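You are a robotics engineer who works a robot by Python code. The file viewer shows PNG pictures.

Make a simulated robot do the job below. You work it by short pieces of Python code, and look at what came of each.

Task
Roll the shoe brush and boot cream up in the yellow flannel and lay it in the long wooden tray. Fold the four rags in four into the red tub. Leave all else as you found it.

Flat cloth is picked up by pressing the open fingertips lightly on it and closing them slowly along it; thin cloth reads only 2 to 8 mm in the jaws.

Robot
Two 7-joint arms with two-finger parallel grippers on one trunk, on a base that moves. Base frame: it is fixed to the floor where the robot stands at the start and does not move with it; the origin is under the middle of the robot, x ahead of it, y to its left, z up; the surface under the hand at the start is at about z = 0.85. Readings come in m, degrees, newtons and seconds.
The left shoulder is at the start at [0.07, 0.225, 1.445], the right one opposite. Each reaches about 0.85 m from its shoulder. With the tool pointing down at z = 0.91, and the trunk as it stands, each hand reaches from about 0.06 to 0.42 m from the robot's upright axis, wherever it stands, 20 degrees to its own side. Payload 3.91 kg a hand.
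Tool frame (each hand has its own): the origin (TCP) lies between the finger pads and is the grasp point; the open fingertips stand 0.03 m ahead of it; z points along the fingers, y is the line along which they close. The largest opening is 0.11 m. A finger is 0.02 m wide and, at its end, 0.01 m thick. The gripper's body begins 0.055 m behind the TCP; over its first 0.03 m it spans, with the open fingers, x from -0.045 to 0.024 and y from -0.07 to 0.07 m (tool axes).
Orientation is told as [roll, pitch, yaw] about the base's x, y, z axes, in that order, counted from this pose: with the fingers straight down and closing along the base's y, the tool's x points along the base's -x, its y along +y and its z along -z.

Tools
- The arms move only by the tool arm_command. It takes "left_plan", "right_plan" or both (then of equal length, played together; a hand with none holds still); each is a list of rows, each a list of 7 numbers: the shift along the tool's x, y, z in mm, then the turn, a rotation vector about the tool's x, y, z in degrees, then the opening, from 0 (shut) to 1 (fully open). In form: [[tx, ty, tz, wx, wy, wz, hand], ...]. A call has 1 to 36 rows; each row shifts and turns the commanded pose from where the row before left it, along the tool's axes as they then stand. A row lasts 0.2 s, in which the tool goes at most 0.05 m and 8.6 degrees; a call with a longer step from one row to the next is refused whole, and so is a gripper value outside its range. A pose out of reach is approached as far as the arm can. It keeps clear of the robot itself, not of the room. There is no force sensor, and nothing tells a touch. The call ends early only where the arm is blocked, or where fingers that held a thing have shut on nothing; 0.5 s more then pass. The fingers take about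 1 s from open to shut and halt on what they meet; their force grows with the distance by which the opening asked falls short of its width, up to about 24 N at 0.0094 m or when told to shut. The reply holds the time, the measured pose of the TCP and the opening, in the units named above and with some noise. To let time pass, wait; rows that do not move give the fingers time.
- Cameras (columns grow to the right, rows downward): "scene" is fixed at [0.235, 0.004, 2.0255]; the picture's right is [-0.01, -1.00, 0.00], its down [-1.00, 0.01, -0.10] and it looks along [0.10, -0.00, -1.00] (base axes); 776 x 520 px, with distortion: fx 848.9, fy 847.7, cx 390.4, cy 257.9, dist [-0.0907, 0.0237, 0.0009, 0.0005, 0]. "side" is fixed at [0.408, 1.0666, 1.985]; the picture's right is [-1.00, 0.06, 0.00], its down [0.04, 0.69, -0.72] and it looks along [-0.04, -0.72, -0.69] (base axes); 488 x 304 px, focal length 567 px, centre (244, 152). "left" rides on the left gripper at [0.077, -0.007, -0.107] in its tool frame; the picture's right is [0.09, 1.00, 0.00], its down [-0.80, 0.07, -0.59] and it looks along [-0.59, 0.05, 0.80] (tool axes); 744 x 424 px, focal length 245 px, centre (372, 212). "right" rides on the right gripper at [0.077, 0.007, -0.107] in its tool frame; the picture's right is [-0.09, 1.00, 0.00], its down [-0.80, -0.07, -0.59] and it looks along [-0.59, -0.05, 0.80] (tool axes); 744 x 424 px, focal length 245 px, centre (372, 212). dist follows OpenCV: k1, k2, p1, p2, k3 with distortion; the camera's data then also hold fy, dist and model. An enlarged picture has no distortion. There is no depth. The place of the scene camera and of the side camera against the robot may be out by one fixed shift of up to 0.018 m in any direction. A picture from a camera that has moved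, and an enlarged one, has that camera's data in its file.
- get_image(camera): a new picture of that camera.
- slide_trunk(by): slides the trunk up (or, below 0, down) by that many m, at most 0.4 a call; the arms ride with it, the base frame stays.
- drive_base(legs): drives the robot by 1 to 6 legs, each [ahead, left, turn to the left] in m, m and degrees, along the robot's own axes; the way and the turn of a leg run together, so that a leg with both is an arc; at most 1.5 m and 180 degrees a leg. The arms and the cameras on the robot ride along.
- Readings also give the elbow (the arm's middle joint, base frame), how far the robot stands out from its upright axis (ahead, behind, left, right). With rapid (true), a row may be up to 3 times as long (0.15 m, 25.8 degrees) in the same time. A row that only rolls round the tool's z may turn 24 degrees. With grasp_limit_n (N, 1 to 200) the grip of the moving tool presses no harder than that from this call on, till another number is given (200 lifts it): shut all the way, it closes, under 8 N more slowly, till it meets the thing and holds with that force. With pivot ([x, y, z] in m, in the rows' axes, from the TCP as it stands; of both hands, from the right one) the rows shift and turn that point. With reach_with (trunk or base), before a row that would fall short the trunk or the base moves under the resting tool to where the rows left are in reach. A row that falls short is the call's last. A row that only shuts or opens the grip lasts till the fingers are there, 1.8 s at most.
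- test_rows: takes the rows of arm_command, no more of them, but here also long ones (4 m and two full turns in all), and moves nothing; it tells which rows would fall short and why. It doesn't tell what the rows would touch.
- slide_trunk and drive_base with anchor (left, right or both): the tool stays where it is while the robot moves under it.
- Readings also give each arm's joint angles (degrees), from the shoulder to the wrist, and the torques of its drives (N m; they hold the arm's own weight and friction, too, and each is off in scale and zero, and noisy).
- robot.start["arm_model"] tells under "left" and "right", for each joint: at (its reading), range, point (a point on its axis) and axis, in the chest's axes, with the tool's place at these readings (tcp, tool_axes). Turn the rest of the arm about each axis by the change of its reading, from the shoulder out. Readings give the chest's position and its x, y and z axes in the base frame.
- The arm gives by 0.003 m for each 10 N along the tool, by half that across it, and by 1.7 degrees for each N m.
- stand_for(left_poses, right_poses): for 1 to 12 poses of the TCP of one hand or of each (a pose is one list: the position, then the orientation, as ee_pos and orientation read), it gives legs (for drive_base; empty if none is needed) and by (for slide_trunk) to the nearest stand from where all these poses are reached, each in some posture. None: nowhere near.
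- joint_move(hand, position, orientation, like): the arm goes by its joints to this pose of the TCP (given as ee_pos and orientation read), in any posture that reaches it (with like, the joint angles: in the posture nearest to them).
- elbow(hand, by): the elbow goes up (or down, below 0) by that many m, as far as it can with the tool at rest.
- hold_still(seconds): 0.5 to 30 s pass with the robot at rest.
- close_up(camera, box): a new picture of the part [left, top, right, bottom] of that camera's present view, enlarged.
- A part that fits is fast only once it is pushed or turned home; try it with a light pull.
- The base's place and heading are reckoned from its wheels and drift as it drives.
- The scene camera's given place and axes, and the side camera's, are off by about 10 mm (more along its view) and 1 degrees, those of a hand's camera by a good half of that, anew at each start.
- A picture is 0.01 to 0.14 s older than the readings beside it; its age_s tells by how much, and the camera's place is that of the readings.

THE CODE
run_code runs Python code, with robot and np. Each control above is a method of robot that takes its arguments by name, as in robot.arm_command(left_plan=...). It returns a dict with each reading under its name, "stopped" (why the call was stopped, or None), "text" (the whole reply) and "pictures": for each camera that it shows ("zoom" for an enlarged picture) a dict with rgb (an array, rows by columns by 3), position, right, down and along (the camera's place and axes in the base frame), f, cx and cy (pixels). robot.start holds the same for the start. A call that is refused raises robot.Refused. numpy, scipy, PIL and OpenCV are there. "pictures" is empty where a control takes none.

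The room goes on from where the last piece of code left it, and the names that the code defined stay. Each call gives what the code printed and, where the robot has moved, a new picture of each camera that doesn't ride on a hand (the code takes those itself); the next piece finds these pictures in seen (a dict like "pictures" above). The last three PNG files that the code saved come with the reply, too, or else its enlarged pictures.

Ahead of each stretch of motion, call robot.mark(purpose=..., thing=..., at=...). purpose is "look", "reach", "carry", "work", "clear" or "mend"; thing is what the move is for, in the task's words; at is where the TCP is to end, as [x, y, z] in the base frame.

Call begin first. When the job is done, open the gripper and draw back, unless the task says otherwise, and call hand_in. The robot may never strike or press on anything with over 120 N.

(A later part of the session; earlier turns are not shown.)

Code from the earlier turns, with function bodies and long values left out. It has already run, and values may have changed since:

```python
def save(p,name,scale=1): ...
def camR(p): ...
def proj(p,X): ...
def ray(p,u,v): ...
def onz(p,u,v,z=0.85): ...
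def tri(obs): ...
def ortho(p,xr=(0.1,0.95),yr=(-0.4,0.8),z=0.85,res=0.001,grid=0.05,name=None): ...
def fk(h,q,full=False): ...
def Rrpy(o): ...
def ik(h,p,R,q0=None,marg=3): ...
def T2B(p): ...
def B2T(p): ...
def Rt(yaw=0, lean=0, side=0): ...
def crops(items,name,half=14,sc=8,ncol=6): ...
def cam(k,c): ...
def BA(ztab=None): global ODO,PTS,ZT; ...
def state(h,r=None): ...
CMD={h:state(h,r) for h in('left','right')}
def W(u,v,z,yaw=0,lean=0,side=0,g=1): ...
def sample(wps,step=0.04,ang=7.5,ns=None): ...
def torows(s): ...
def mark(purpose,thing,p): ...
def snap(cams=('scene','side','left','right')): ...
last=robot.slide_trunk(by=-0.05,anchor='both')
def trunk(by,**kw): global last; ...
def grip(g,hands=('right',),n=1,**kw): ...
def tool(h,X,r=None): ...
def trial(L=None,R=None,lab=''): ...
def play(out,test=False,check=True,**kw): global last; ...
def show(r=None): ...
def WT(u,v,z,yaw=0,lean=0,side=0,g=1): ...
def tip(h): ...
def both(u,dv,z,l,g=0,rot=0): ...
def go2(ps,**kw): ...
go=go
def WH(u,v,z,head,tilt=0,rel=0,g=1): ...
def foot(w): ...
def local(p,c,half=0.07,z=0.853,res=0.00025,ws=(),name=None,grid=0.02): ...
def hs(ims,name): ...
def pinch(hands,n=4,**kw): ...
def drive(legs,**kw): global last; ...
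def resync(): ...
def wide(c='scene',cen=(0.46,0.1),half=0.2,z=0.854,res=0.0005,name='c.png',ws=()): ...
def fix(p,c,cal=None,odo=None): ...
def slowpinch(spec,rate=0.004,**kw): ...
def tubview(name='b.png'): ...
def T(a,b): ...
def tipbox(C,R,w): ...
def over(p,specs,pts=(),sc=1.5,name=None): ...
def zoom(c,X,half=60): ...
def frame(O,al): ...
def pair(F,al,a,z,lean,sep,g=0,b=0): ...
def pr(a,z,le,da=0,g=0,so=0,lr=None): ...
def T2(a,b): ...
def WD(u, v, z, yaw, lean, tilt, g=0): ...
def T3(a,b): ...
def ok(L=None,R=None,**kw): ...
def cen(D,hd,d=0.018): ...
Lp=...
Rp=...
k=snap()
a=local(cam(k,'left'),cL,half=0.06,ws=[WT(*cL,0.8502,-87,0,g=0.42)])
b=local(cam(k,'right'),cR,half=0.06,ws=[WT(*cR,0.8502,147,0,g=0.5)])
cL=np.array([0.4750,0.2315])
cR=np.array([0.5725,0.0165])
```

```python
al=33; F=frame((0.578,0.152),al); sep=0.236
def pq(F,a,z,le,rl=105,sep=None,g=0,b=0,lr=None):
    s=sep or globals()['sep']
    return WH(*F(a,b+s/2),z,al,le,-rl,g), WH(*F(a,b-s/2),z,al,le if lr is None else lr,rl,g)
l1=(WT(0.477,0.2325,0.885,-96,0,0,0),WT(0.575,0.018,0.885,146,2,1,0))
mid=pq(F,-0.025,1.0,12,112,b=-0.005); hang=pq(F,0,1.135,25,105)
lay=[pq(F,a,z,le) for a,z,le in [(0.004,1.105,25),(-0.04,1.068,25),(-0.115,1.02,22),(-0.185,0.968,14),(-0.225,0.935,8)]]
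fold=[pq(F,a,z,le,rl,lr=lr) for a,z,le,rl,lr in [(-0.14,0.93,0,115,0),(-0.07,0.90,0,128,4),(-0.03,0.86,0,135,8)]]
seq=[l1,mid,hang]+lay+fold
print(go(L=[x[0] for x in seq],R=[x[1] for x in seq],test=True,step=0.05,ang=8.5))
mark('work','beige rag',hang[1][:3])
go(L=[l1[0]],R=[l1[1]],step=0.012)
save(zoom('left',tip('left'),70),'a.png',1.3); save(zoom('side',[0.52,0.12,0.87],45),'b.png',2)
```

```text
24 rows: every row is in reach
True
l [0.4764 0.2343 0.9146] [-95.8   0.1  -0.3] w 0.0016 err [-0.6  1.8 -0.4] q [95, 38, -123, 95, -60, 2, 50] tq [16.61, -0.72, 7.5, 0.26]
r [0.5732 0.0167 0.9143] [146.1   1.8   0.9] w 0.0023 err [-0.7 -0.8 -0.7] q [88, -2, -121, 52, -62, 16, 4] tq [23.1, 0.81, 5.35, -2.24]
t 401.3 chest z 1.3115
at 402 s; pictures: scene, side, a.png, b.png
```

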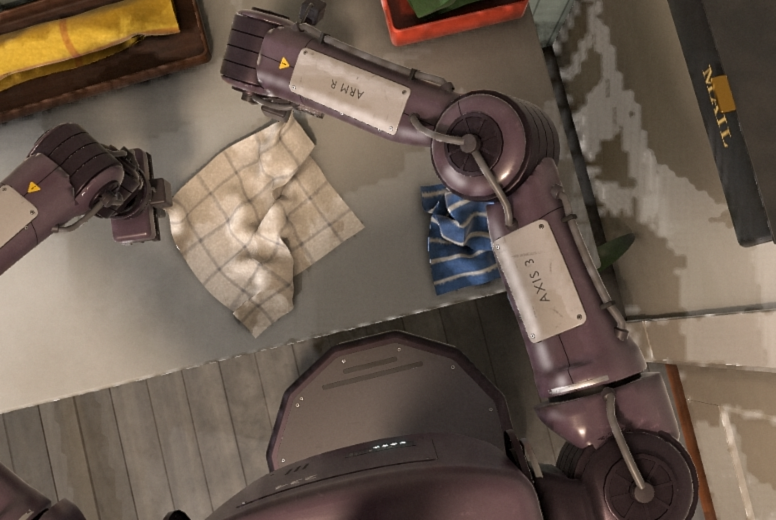

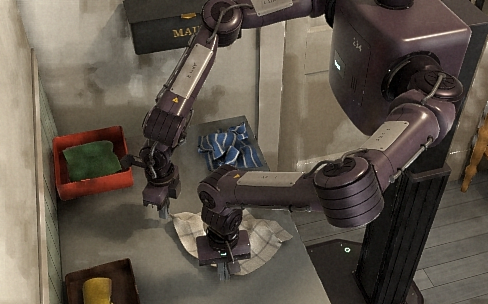

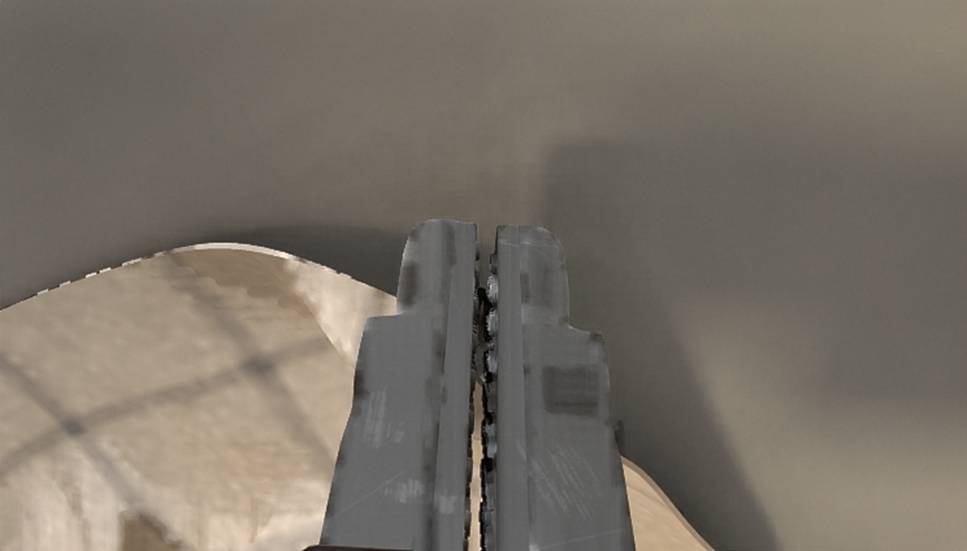

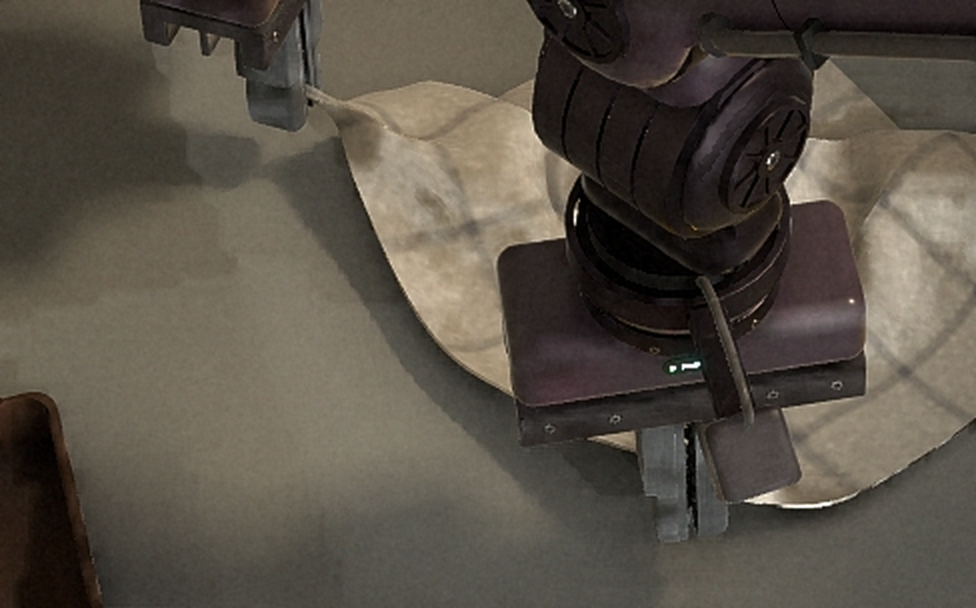

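```python
go(L=[mid[0],hang[0]],R=[mid[1],hang[1]],step=0.03)
print(B2T(last['right_elbow']))
k=snap()
zd=zoom('side',[0.57,0.15,1.0],75); save(zd,'a.png',2); save(cam(k,'left'),'b.png',1.5); save(cam(k,'right'),'c.png',1.5)
```

```text
l [0.5035 0.2458 1.1619] [-69.3  20.6  14.2] w 0.0016 err [ 0.4  1.7 -0.3] q [135, 36, -126, 114, -76, 5, 88] tq [14.03, -2.45, 6.99, -2.98]
r [0.6302 0.0453 1.1611] [140.7  20.5  14. ] w 0.0023 err [-1.4 -0.8 -1.1] q [110, 11, -104, 70, -65, 10, 15] tq [22.71, 1.91, 7.35, -2.61]
t 404.2 chest z 1.3098 
[ 0.34618978 -0.23657691  1.405     ]
snap 72
at 405 s; pictures: scene, side, a.png, b.png, c.png
```

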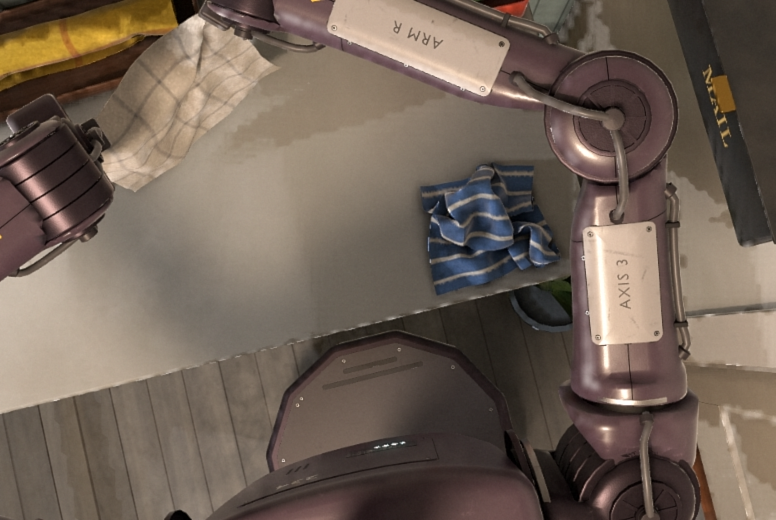

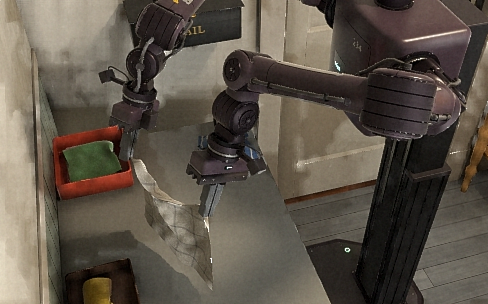

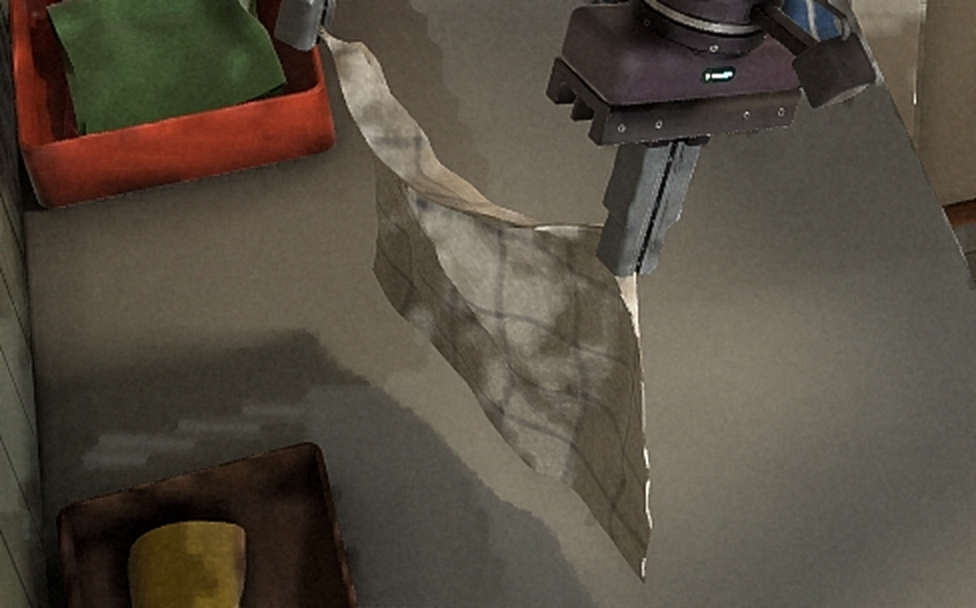

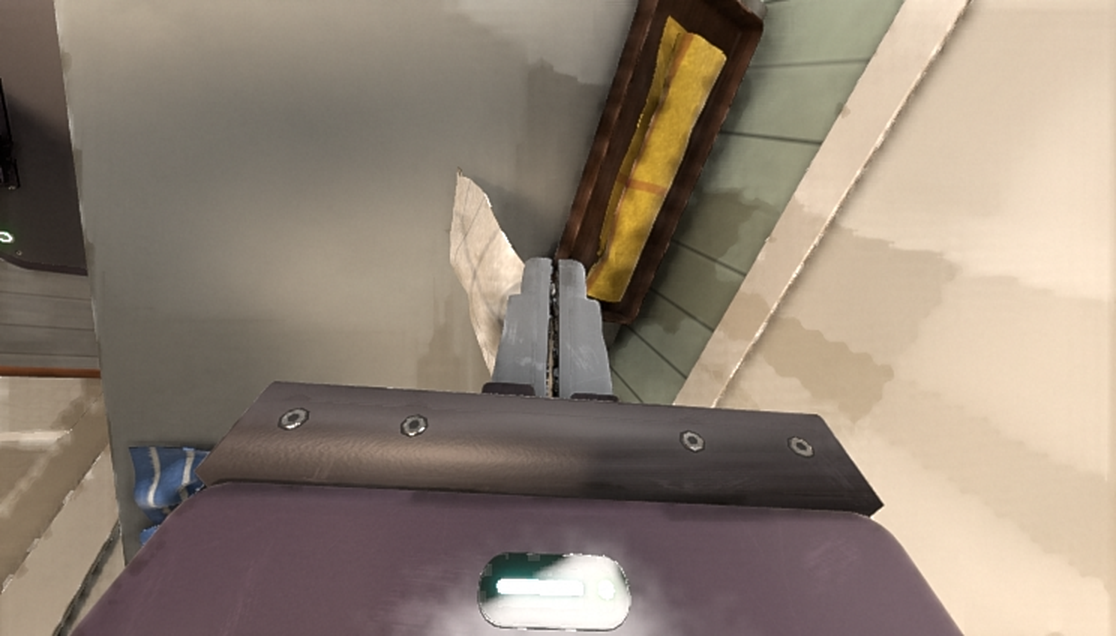

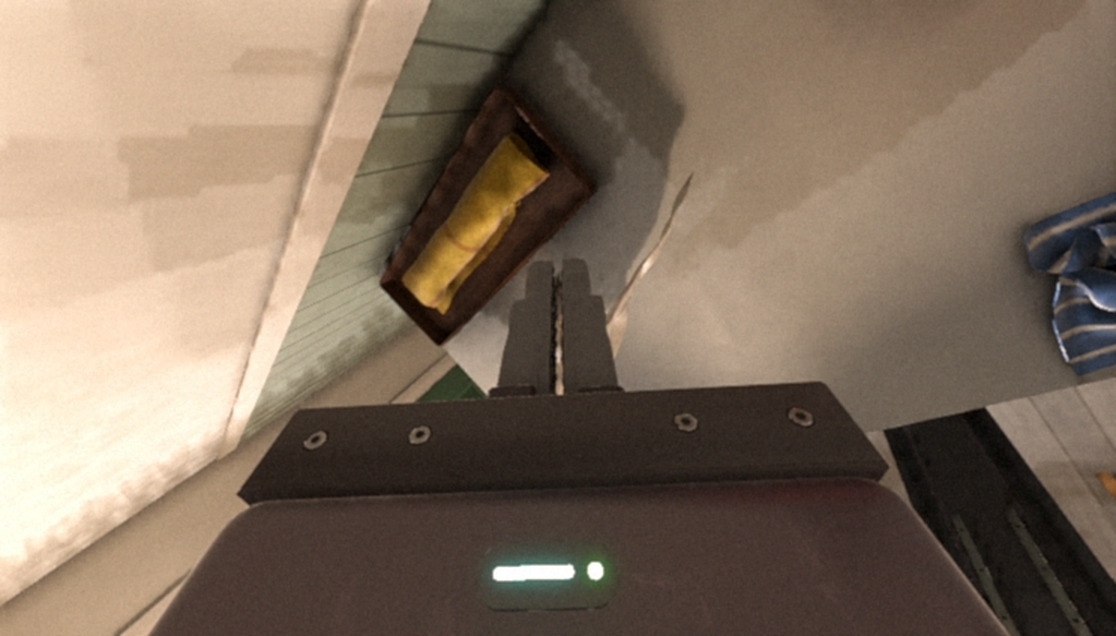

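```python
A,_=tri([(zd,644/2,581/2),(cam(k,'left'),459/1.5,168/1.5),(cam(k,'scene'),135,192)]); print(A,_)
B,_=tri([(cam(k,'scene'),280,68),(cam(k,'right'),692/1.5,173/1.5),(zd,374/2,268/2)]); print(B,_, np.linalg.norm(A-B))
z3=zoom('scene',[0.56,0.15,1.0],110); save(z3,'a.png',1.5)
print(tip('left'),tip('right'))
```

```text
[0.51703521 0.26269043 0.87764456] [0.0008, 0.0061, 0.0056]
[0.62544058 0.02567299 0.90861601] [0.0016, 0.0009, 0.0009] 0.26246566014969774
[0.51373259 0.25096313 1.135     ] [0.64226741 0.05303687 1.135     ]
at 408 s; pictures: a.png
```

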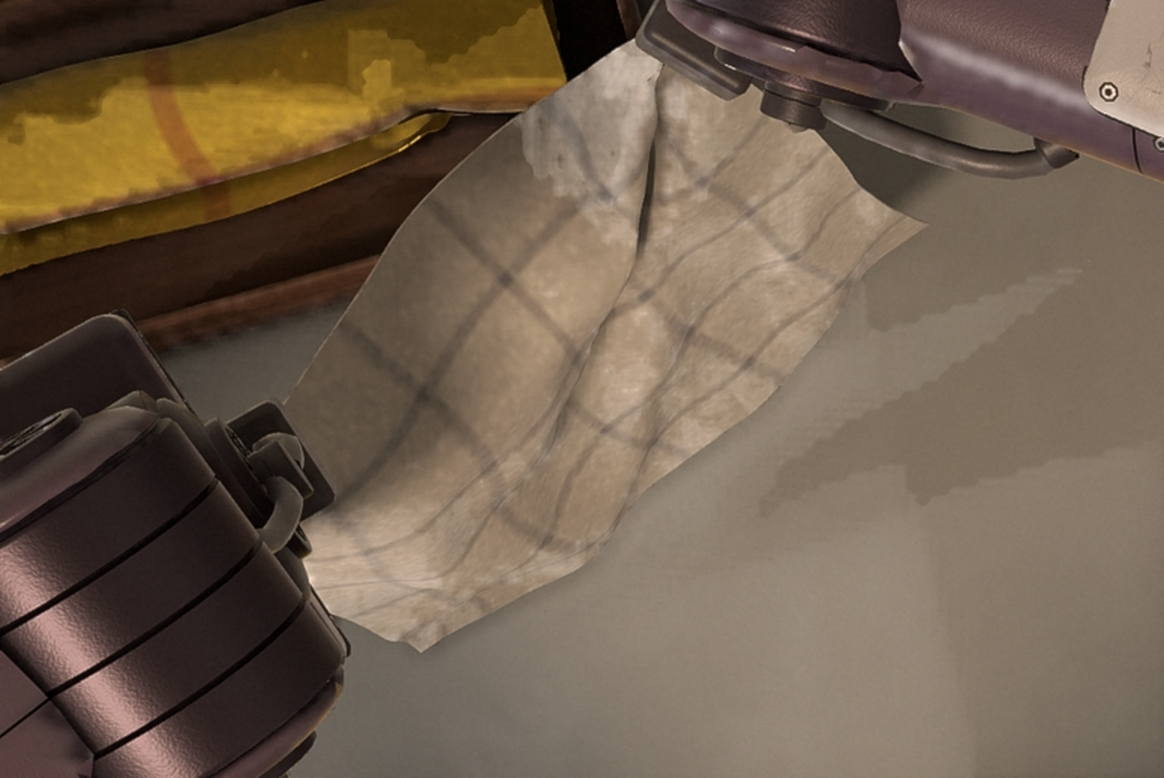

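```python
sep=0.242
def pq2(F,a,zl,zr,le,rl,g=0,b=0,lr=None,da=0):
    return WH(*F(a-da,b+sep/2),zl,al,le,-rl,g), WH(*F(a,b-sep/2),zr,al,le if lr is None else lr,rl,g)
lay=[pq2(F,a,zl,zr,le,rl) for a,zl,zr,le,rl in [(0.008,1.112,1.095,27,98),(-0.035,1.075,1.06,27,95),(-0.11,1.025,1.015,23,95),(-0.18,0.972,0.968,15,95),(-0.222,0.94,0.94,8,95)]]
mark('work','beige rag',lay[-1][1][:3])
go(L=[x[0] for x in lay],R=[x[1] for x in lay],step=0.022)
print(B2T(last['right_elbow']))
k=snap()
wide('scene',(0.47,0.08),0.2,name='a.png'); wide('side',(0.47,0.08),0.2,name='b.png');
```

```text
l [0.3228 0.1317 0.9693] [-61.8   6.7   4.5] w 0.0016 err [ 0.4  1.4 -0.4] q [107, 22, -124, 129, -64, -10, 130] tq [12.98, 0.36, 6.1, 0.88]
r [ 0.4541 -0.0727  0.969 ] [128.2   7.    4.2] w 0.0023 err [-0.1 -0.  -0.7] q [96, 33, -112, 106, -64, -6, 34] tq [17.95, 1.0, 7.59, 0.1]
t 412.1 chest z 1.3107 
[ 0.32572004 -0.34472954  1.329     ]
snap 73
at 412 s; pictures: scene, side, a.png, b.png
```

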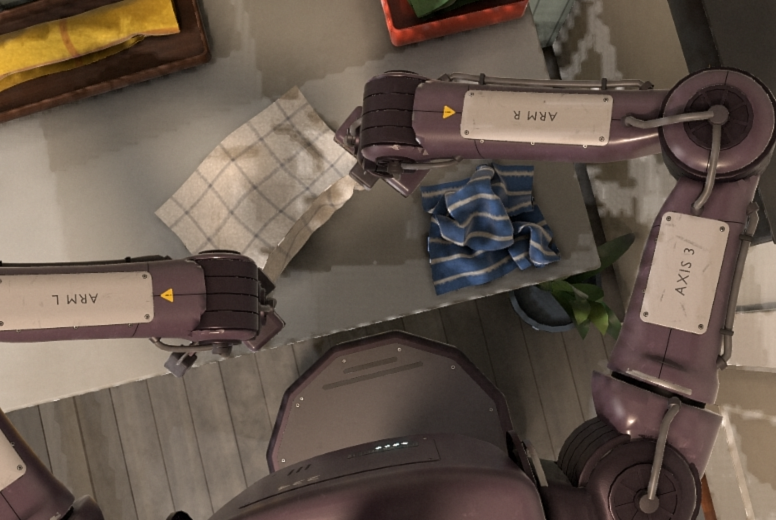

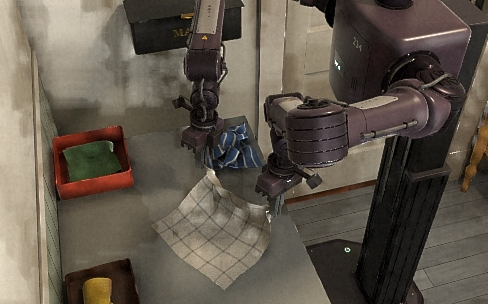

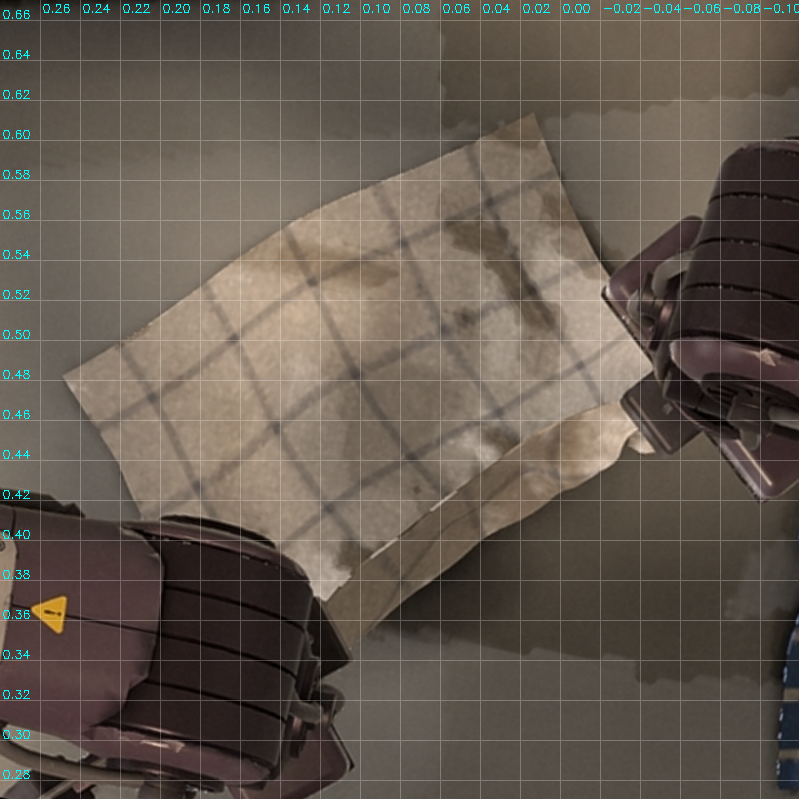

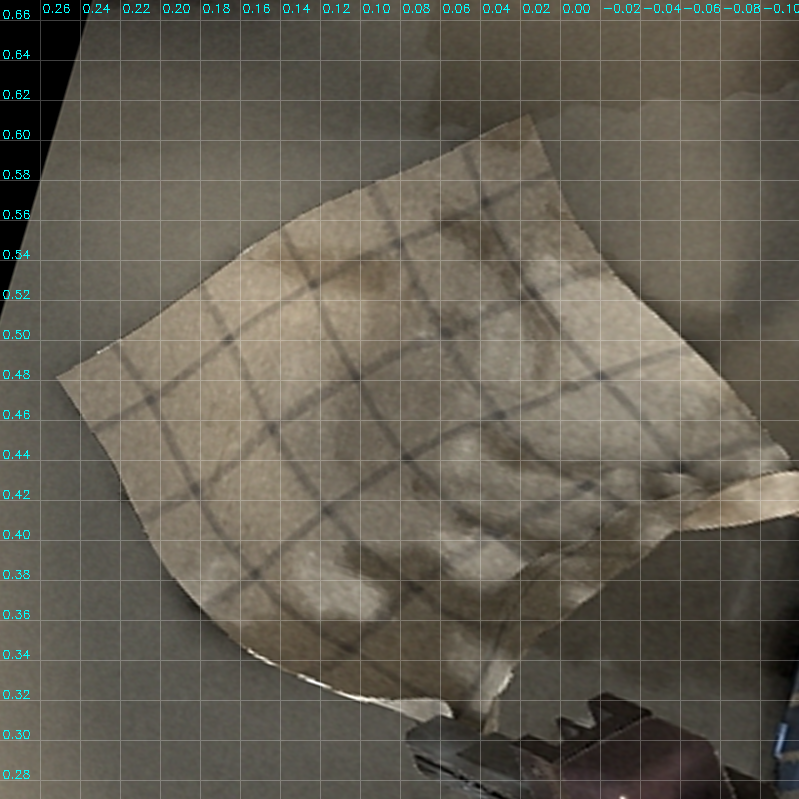

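```python
al=29.2; F2=frame((0.547,0.131),al); sep=0.245
arc=[pq2(F2,a,z,z,le,rl,b=0.003,lr=lr) for a,z,le,rl,lr in [(-0.13,0.938,2,105,2),(-0.075,0.915,-3,117,-1),(-0.035,0.89,-5,126,0),(-0.014,0.868,-5,130,0)]]
mark('work','beige rag',arc[-1][1][:3])
go(L=[x[0] for x in arc],R=[x[1] for x in arc],step=0.018)
k=snap()
a=local(cam(k,'right'),F2(-0.06,-0.12),half=0.09,res=0.0003,ws=[CMD['right']]); b=local(cam(k,'left'),F2(-0.06,0.12),half=0.09,res=0.0003,ws=[CMD['left']])
hs([b,a],'a.png')
wide('scene',(0.50,0.09),0.17,name='b.png'); save(zoom('side',[0.52,0.12,0.87],45),'c.png',2)
```

```text
l [0.4762 0.2368 0.898 ] [-100.5   -4.4   -2.5] w 0.0016 err [0.4 1.8 0.1] q [94, 36, -125, 90, -58, 8, 43] tq [17.31, -0.72, 7.33, -0.21]
r [0.5947 0.0213 0.8976] [158.9   0.1  -0.1] w 0.0023 err [ 1.6  1.4 -0.4] q [84, -13, -130, 33, -62, 27, -14] tq [23.66, -0.58, 3.46, -3.47]
t 415.5 chest z 1.3105 
snap 74
at 416 s; pictures: scene, side, a.png, b.png, c.png
```

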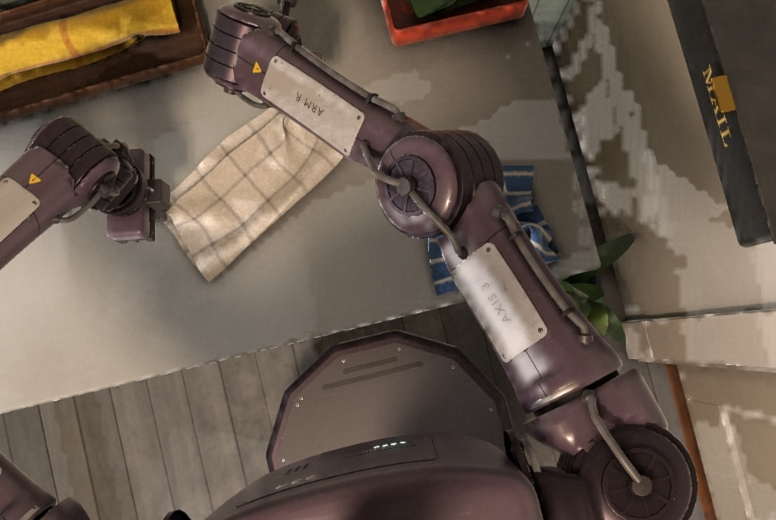

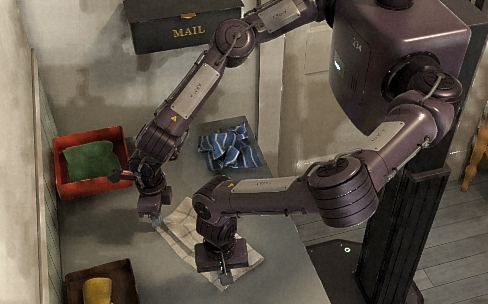

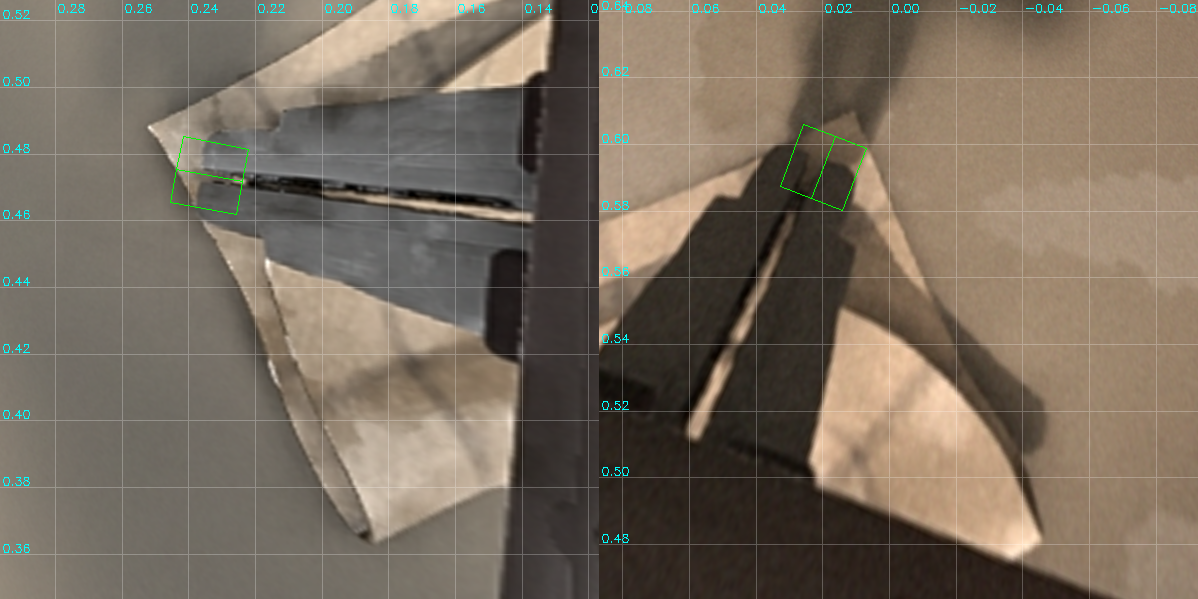

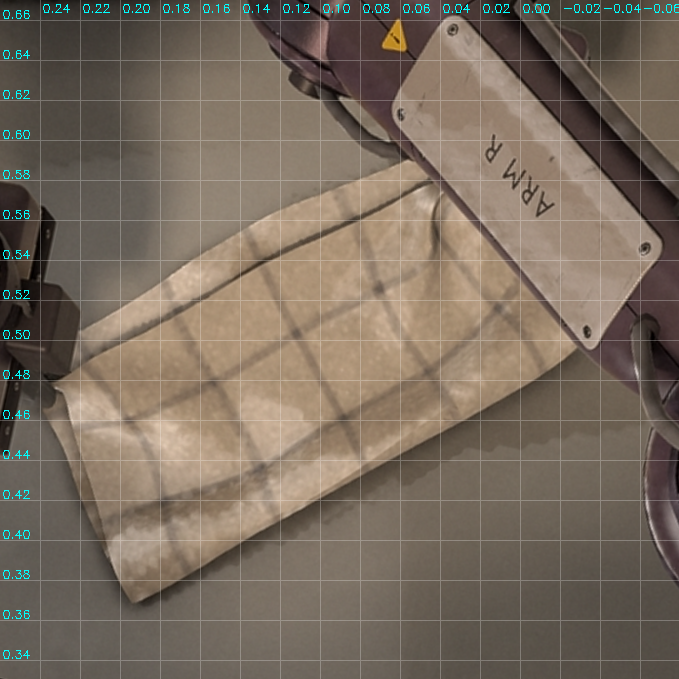

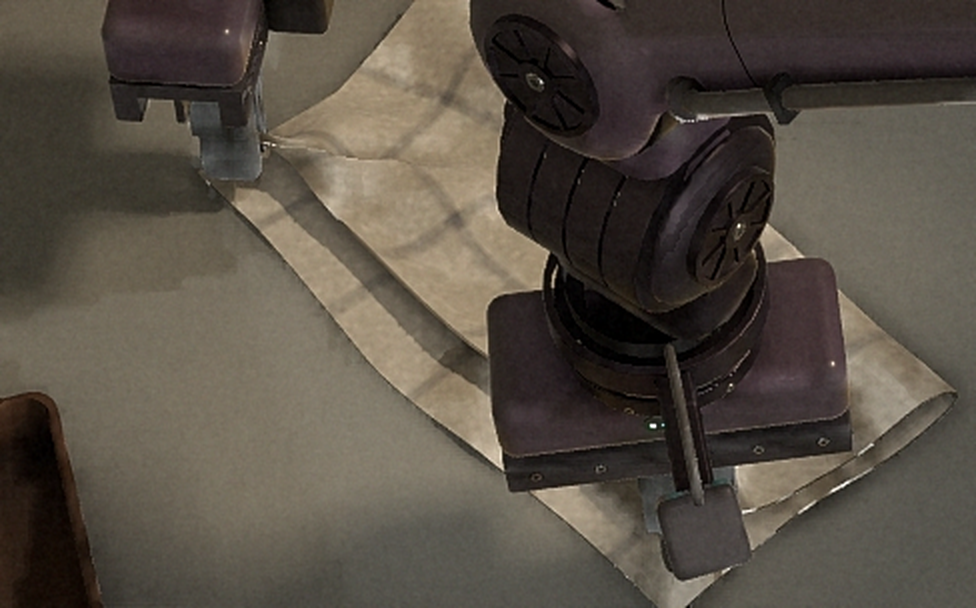

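```python
fl=np.array([0.4875,0.2445]); fr=np.array([0.604,0.0225])
go(L=[WH(*fl,0.857,al,-5,-130,0)],R=[WH(*fr,0.857,al,3,130,0)],step=0.009)
mark('clear','beige rag',[0.57,0.04,0.96])
Lw=[WH(*(fl+[0.0005,0.002]),0.858,al,-5,-130,0.25),WH(*(fl+[0.002,0.012]),0.878,al,-4,-130,0.3),WH(*(fl+[-0.01,0.04]),0.915,al,0,-122,0.35),WH(0.43,0.30,0.955,al,2,-110,0.4)]
Rw=[WH(*(fr+[0.0015,-0.001]),0.858,al,3,130,0.25),WH(*(fr+[0.006,-0.004]),0.878,al,5,130,0.3),WH(*(fr+[-0.004,-0.002]),0.912,al,5,110,0.4),WH(0.565,0.035,0.935,al,6,70,0.6)]
go(L=Lw,R=Rw,step=[0.0012,0.012,0.022,0.025],ang=8.4)
k=snap()
wide('scene',(0.50,0.09),0.17,name='a.png'); wide('side',(0.50,0.09),0.17,name='b.png'); save(cam(k,'right'),'c.png',1.5)
```

```text
l [0.4901 0.2475 0.8863] [-100.4   -4.4   -2.5] w 0.0016 err [ 0.3  1.7 -0.6] q [92, 35, -126, 85, -57, 10, 40] tq [17.37, -0.56, 6.95, -0.04]
r [0.6045 0.0237 0.8858] [159.2   2.7   1.3] w 0.0023 err [ 1.8  1.9 -1.2] q [82, -12, -129, 32, -58, 25, -14] tq [24.3, 0.12, 3.42, -3.31]
t 417.8 chest z 1.3105 
l [0.4293 0.3012 0.985 ] [-80.8   1.6   0.9] w 0.0441 err [0.2 1.7 0. ] q [106, 57, -122, 112, -69, -1, 62] tq [14.03, -1.56, 7.98, 0.37]
r [0.5623 0.0323 0.964 ] [99.4  5.3  2.9] w 0.0659 err [ 0.1 -1.2 -0.8] q [87, 5, -103, 62, -71, 0, 49] tq [23.54, 0.28, 7.09, -0.25]
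t 422.1 chest z 1.3132 
snap 75
at 422 s; pictures: scene, side, a.png, b.png, c.png
```

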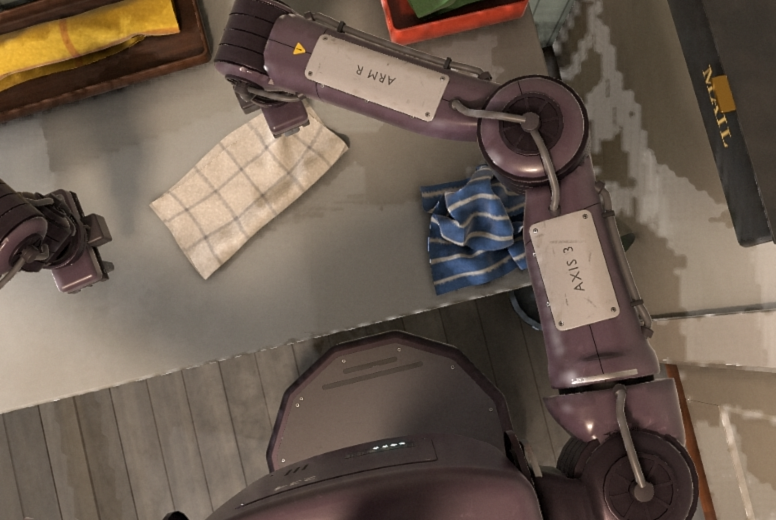

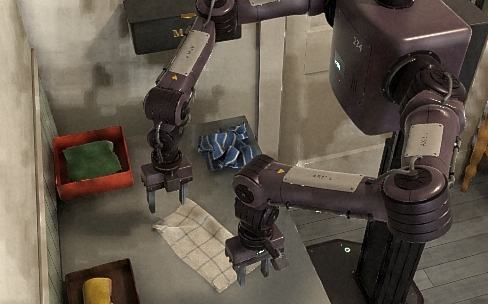

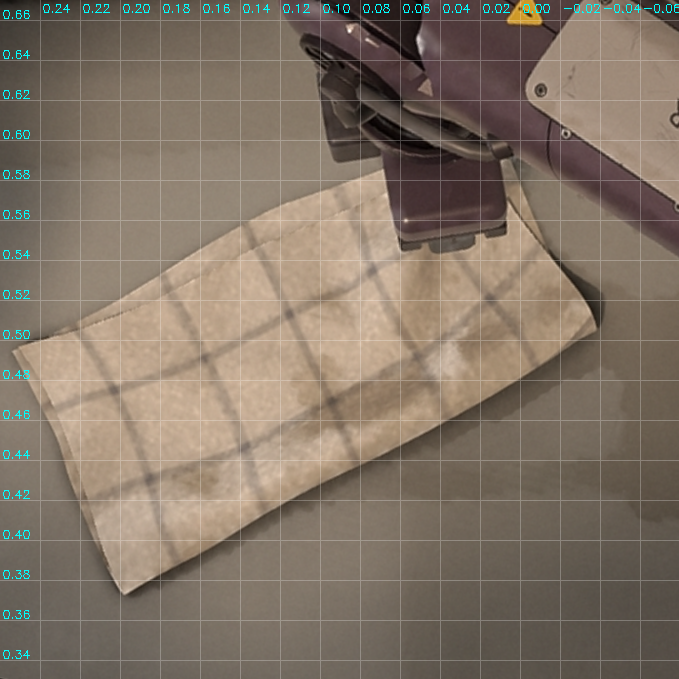

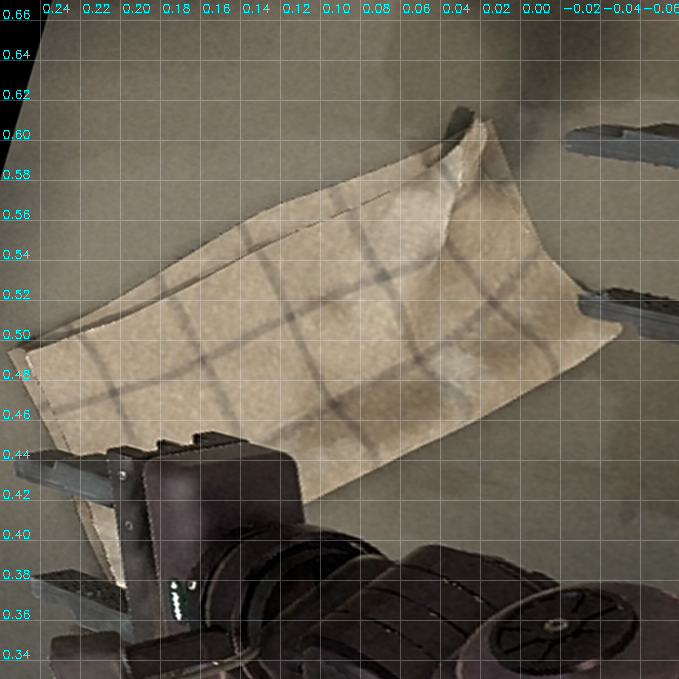

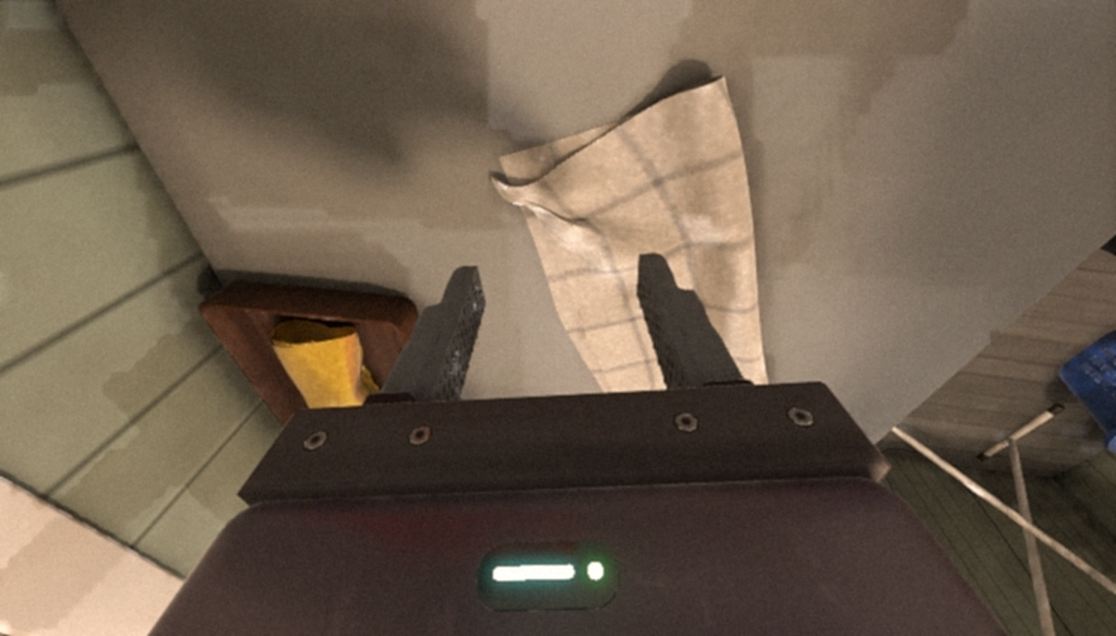

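```python
P=np.array([0.499,0.109]); al=27
dn=[WD(0.515,0.095,0.895,45,8,0,0.77),WD(*P,0.863,al,8,0,0.77),WD(*P,0.8525,al,8,0,0.77)]
drag=[WD(0.502,0.103,0.888,al,8,2),WD(0.517,0.076,0.915,al+1,8,9),WD(0.565,0.015,0.912,37,8,16),WD(0.625,-0.028,0.912,45,8,18),WD(0.67,-0.052,0.914,39,12,18)]
tubp=[WD(0.707,-0.084,0.924,25,19,18),WD(0.732,-0.128,0.936,10,24,18),WD(0.74,-0.177,0.936,1,26,18),WD(0.738,-0.225,0.926,0,26,19),WD(0.735,-0.265,0.908,0,25,21)]
print(ok(R=dn+drag+tubp))
mark('reach','beige rag',[*P,0.88])
go(R=dn,step=[0.025,0.016,0.006],ang=8.4)
pinch(['right'],n=3)
k=snap()
save(zoom('side',[*P,0.87],45),'b.png',2); save(cam(k,'right'),'c.png',1.5)
```

```text
True
l [0.4291 0.3012 0.985 ] [-80.8   1.6   0.9] w 0.0441 err [0.  1.7 0. ] q [108, 57, -124, 112, -68, 0, 62] tq [14.01, -2.47, 7.96, 0.53]
r [0.495  0.1063 0.8831] [27.2  7.2  3.6] w 0.0846 err [-0.2 -0.8  0.9] q [70, -2, -93, 61, -71, -21, 122] tq [17.2, -2.08, 5.69, 2.0]
t 425.6 chest z 1.3105 
l [0.4291 0.3011 0.9852] [-80.8   1.7   0.9] w 0.0441 err [-0.   1.6  0.2] q [108, 57, -124, 112, -68, 0, 62] tq [13.88, -2.14, 7.78, 0.46]
r [0.4946 0.1064 0.8831] [27.1  7.   3.6] w 0.0047 err [-0.7 -0.7  0.9] q [70, -2, -93, 61, -71, -21, 122] tq [17.86, -2.44, 5.48, 1.67]
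t 429.4 chest z 1.3105 
snap 76
at 429 s; pictures: scene, side, b.png, c.png
```

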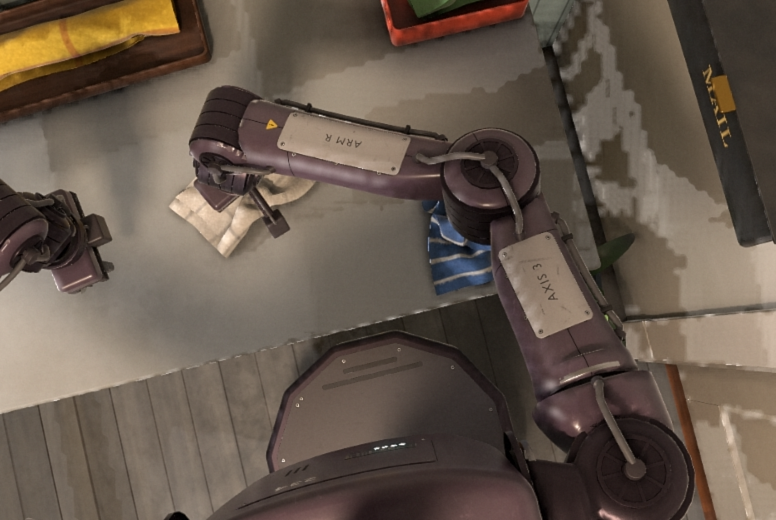

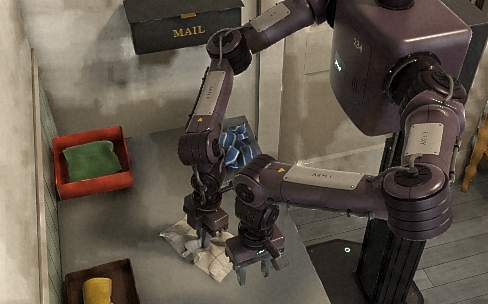

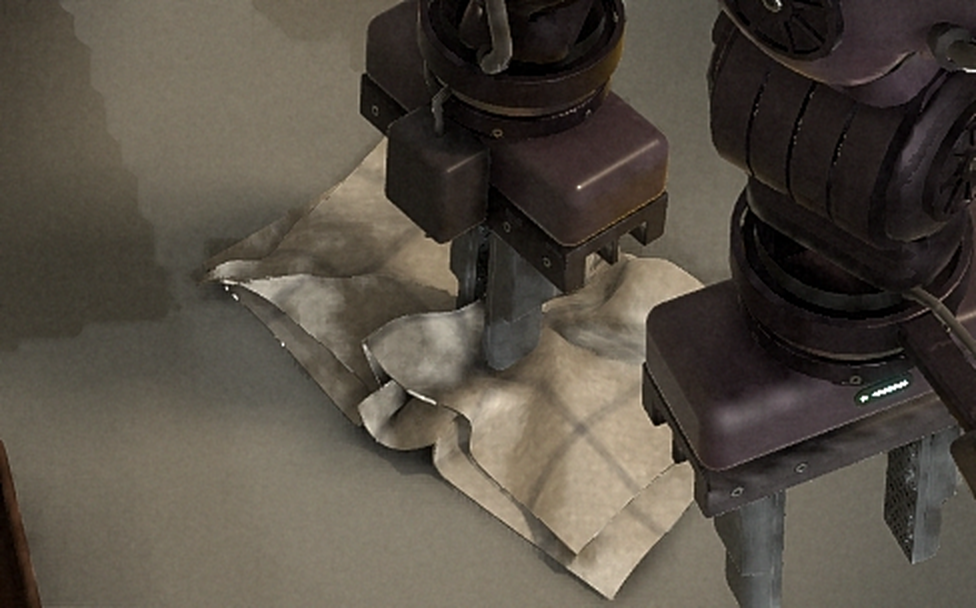

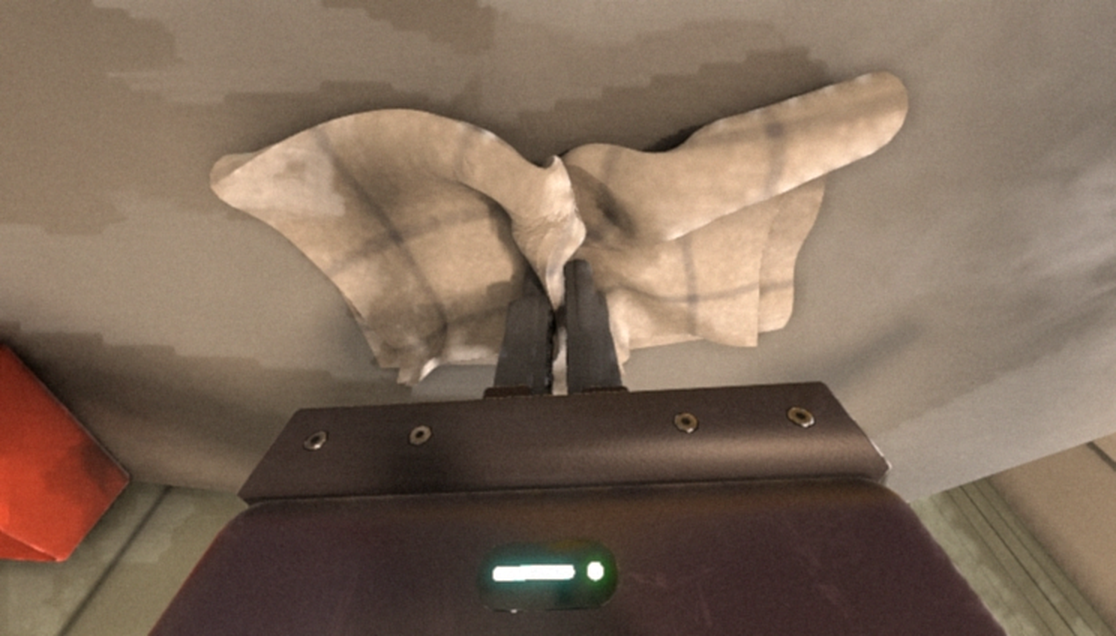

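```python
mark('work','beige rag',drag[-1][:3])
go(R=drag,step=0.016)
k=snap()
wide('scene',(0.62,0.0),0.15,name='a.png'); save(zoom('side',[0.64,0.0,0.87],35),'b.png',2); save(cam(k,'right'),'c.png',1.5)
```

```text
l [0.4293 0.3012 0.9851] [-80.8   1.6   0.9] w 0.0441 err [0.2 1.7 0.1] q [108, 57, -124, 112, -69, 0, 62] tq [13.57, -2.21, 7.79, 0.23]
r [ 0.6705 -0.0636  0.9421] [36.8 -1.8 21.3] w 0.0031 err [-0.4 -0.6  0.2] q [83, -3, -136, 17, -45, 58, 100] tq [26.18, -0.46, 2.2, -5.13]
t 434.8 chest z 1.3095 
snap 77
at 435 s; pictures: scene, side, a.png, b.png, c.png
```

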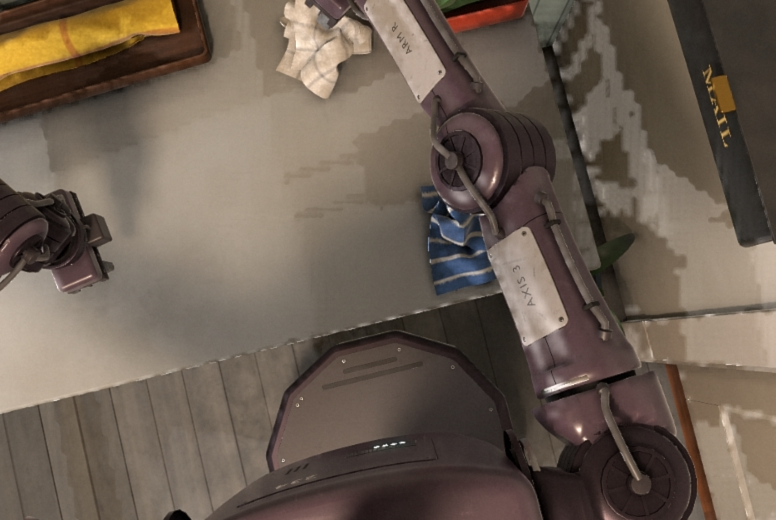

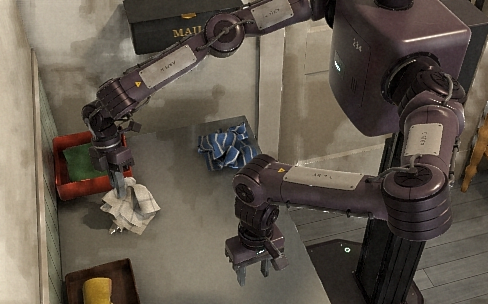

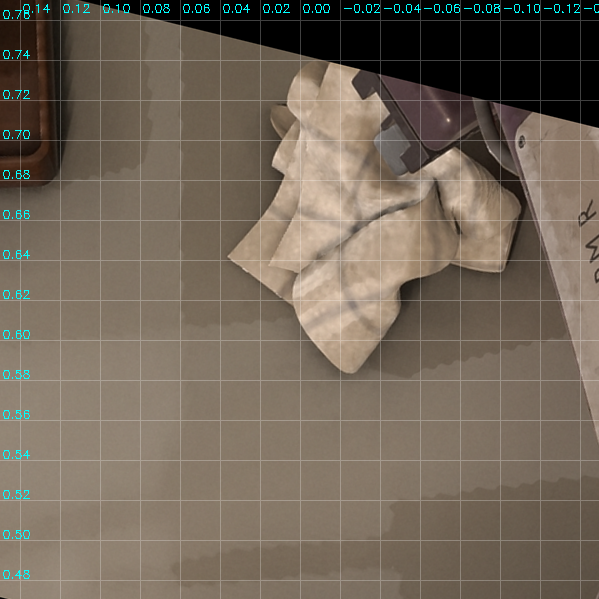

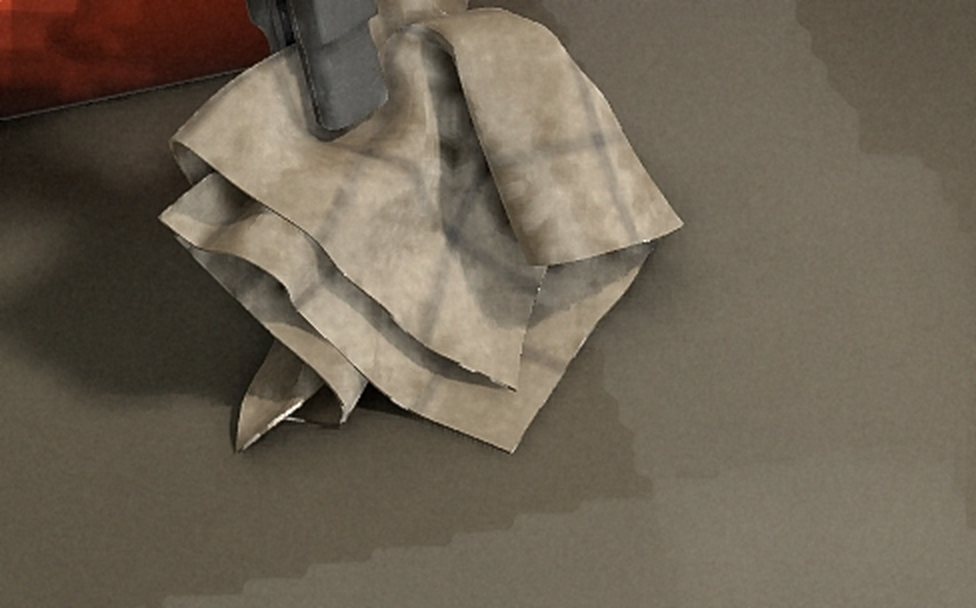

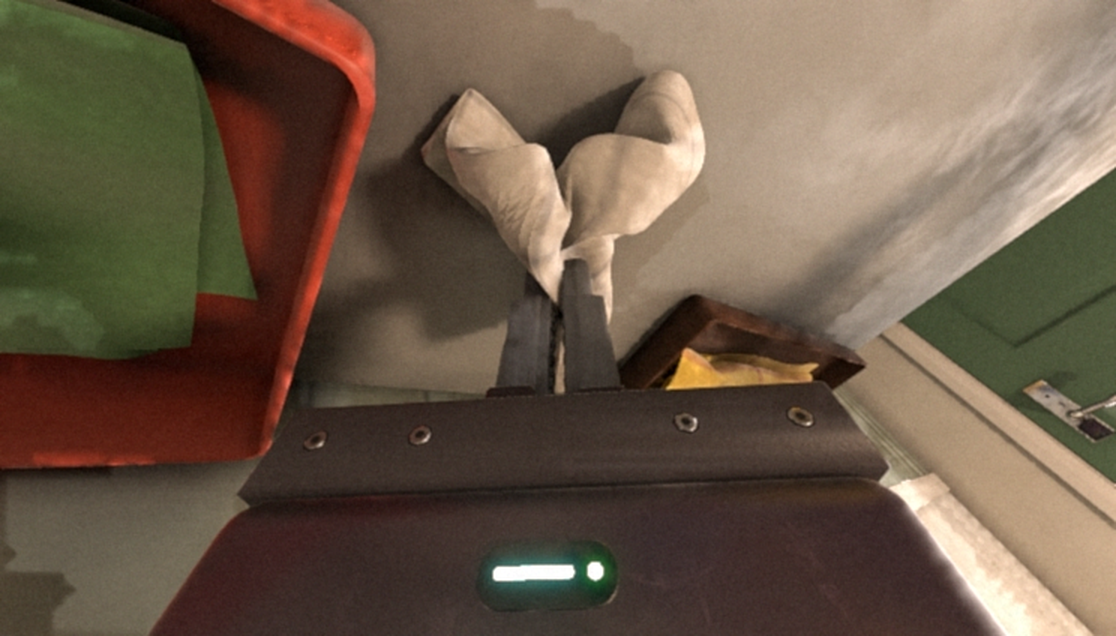

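```python
P=np.array([0.535,0.04]); al=48
rv=[WD(0.645,-0.028,0.893,41,11,9),WD(0.61,0.0,0.868,44,9,0),WD(0.56,0.026,0.861,47,8,-2),WD(*P,0.8535,al,6,0)]
mark('mend','beige rag',[*P,0.885])
go(R=rv,step=0.016)
go(R=[WD(*(P+[0.001,0.001]),0.853,al,6,0,0.8)],ns=[6])
go(R=[WD(*P,0.885,al,6,0,0.8),WD(0.52,-0.02,0.94,al+5,8,0,0.65)],step=[0.015,0.03])
print(B2T(last['right_elbow']))
k=snap()
wide('scene',(0.53,0.04),0.17,name='a.png'); wide('side',(0.53,0.04),0.17,name='b.png'); save(cam(k,'right'),'c.png',1.5)
```

```text
l [0.4289 0.3014 0.985 ] [-80.8   1.7   0.9] w 0.0441 err [-0.2  1.9  0. ] q [108, 57, -124, 112, -68, 0, 62] tq [14.2, -2.41, 7.84, 0.3]
r [0.5304 0.037  0.8861] [47.9  4.5  4.5] w 0.0031 err [-2.5 -0.7  2.8] q [86, 4, -117, 66, -57, 4, 108] tq [17.36, -0.41, 5.43, -0.32]
t 438.0 chest z 1.31 
l [0.429  0.3011 0.9852] [-80.8   1.7   0.9] w 0.0441 err [-0.1  1.7  0.2] q [108, 57, -124, 112, -69, 0, 62] tq [13.74, -2.16, 7.71, 0.31]
r [0.5312 0.0381 0.8852] [48.3  4.   4.8] w 0.0874 err [-2.7 -0.6  2.4] q [85, 3, -117, 65, -57, 5, 107] tq [17.79, -0.13, 5.31, -0.52]
t 440.8 chest z 1.31 
l [0.4295 0.3012 0.985 ] [-80.8   1.6   0.9] w 0.0441 err [0.4 1.7 0. ] q [107, 57, -124, 112, -68, 0, 62] tq [13.64, -2.06, 7.62, 0.38]
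r [ 0.5173 -0.0243  0.969 ] [53.1  5.1  6.2] w 0.0718 err [-0.2 -1.  -0.7] q [96, 20, -114, 87, -61, 4, 105] tq [20.63, 0.18, 7.51, -0.74]
t 443.2 chest z 1.313 
[ 0.35094485 -0.28380402  1.335     ]
snap 78
at 443 s; pictures: scene, side, a.png, b.png, c.png
```

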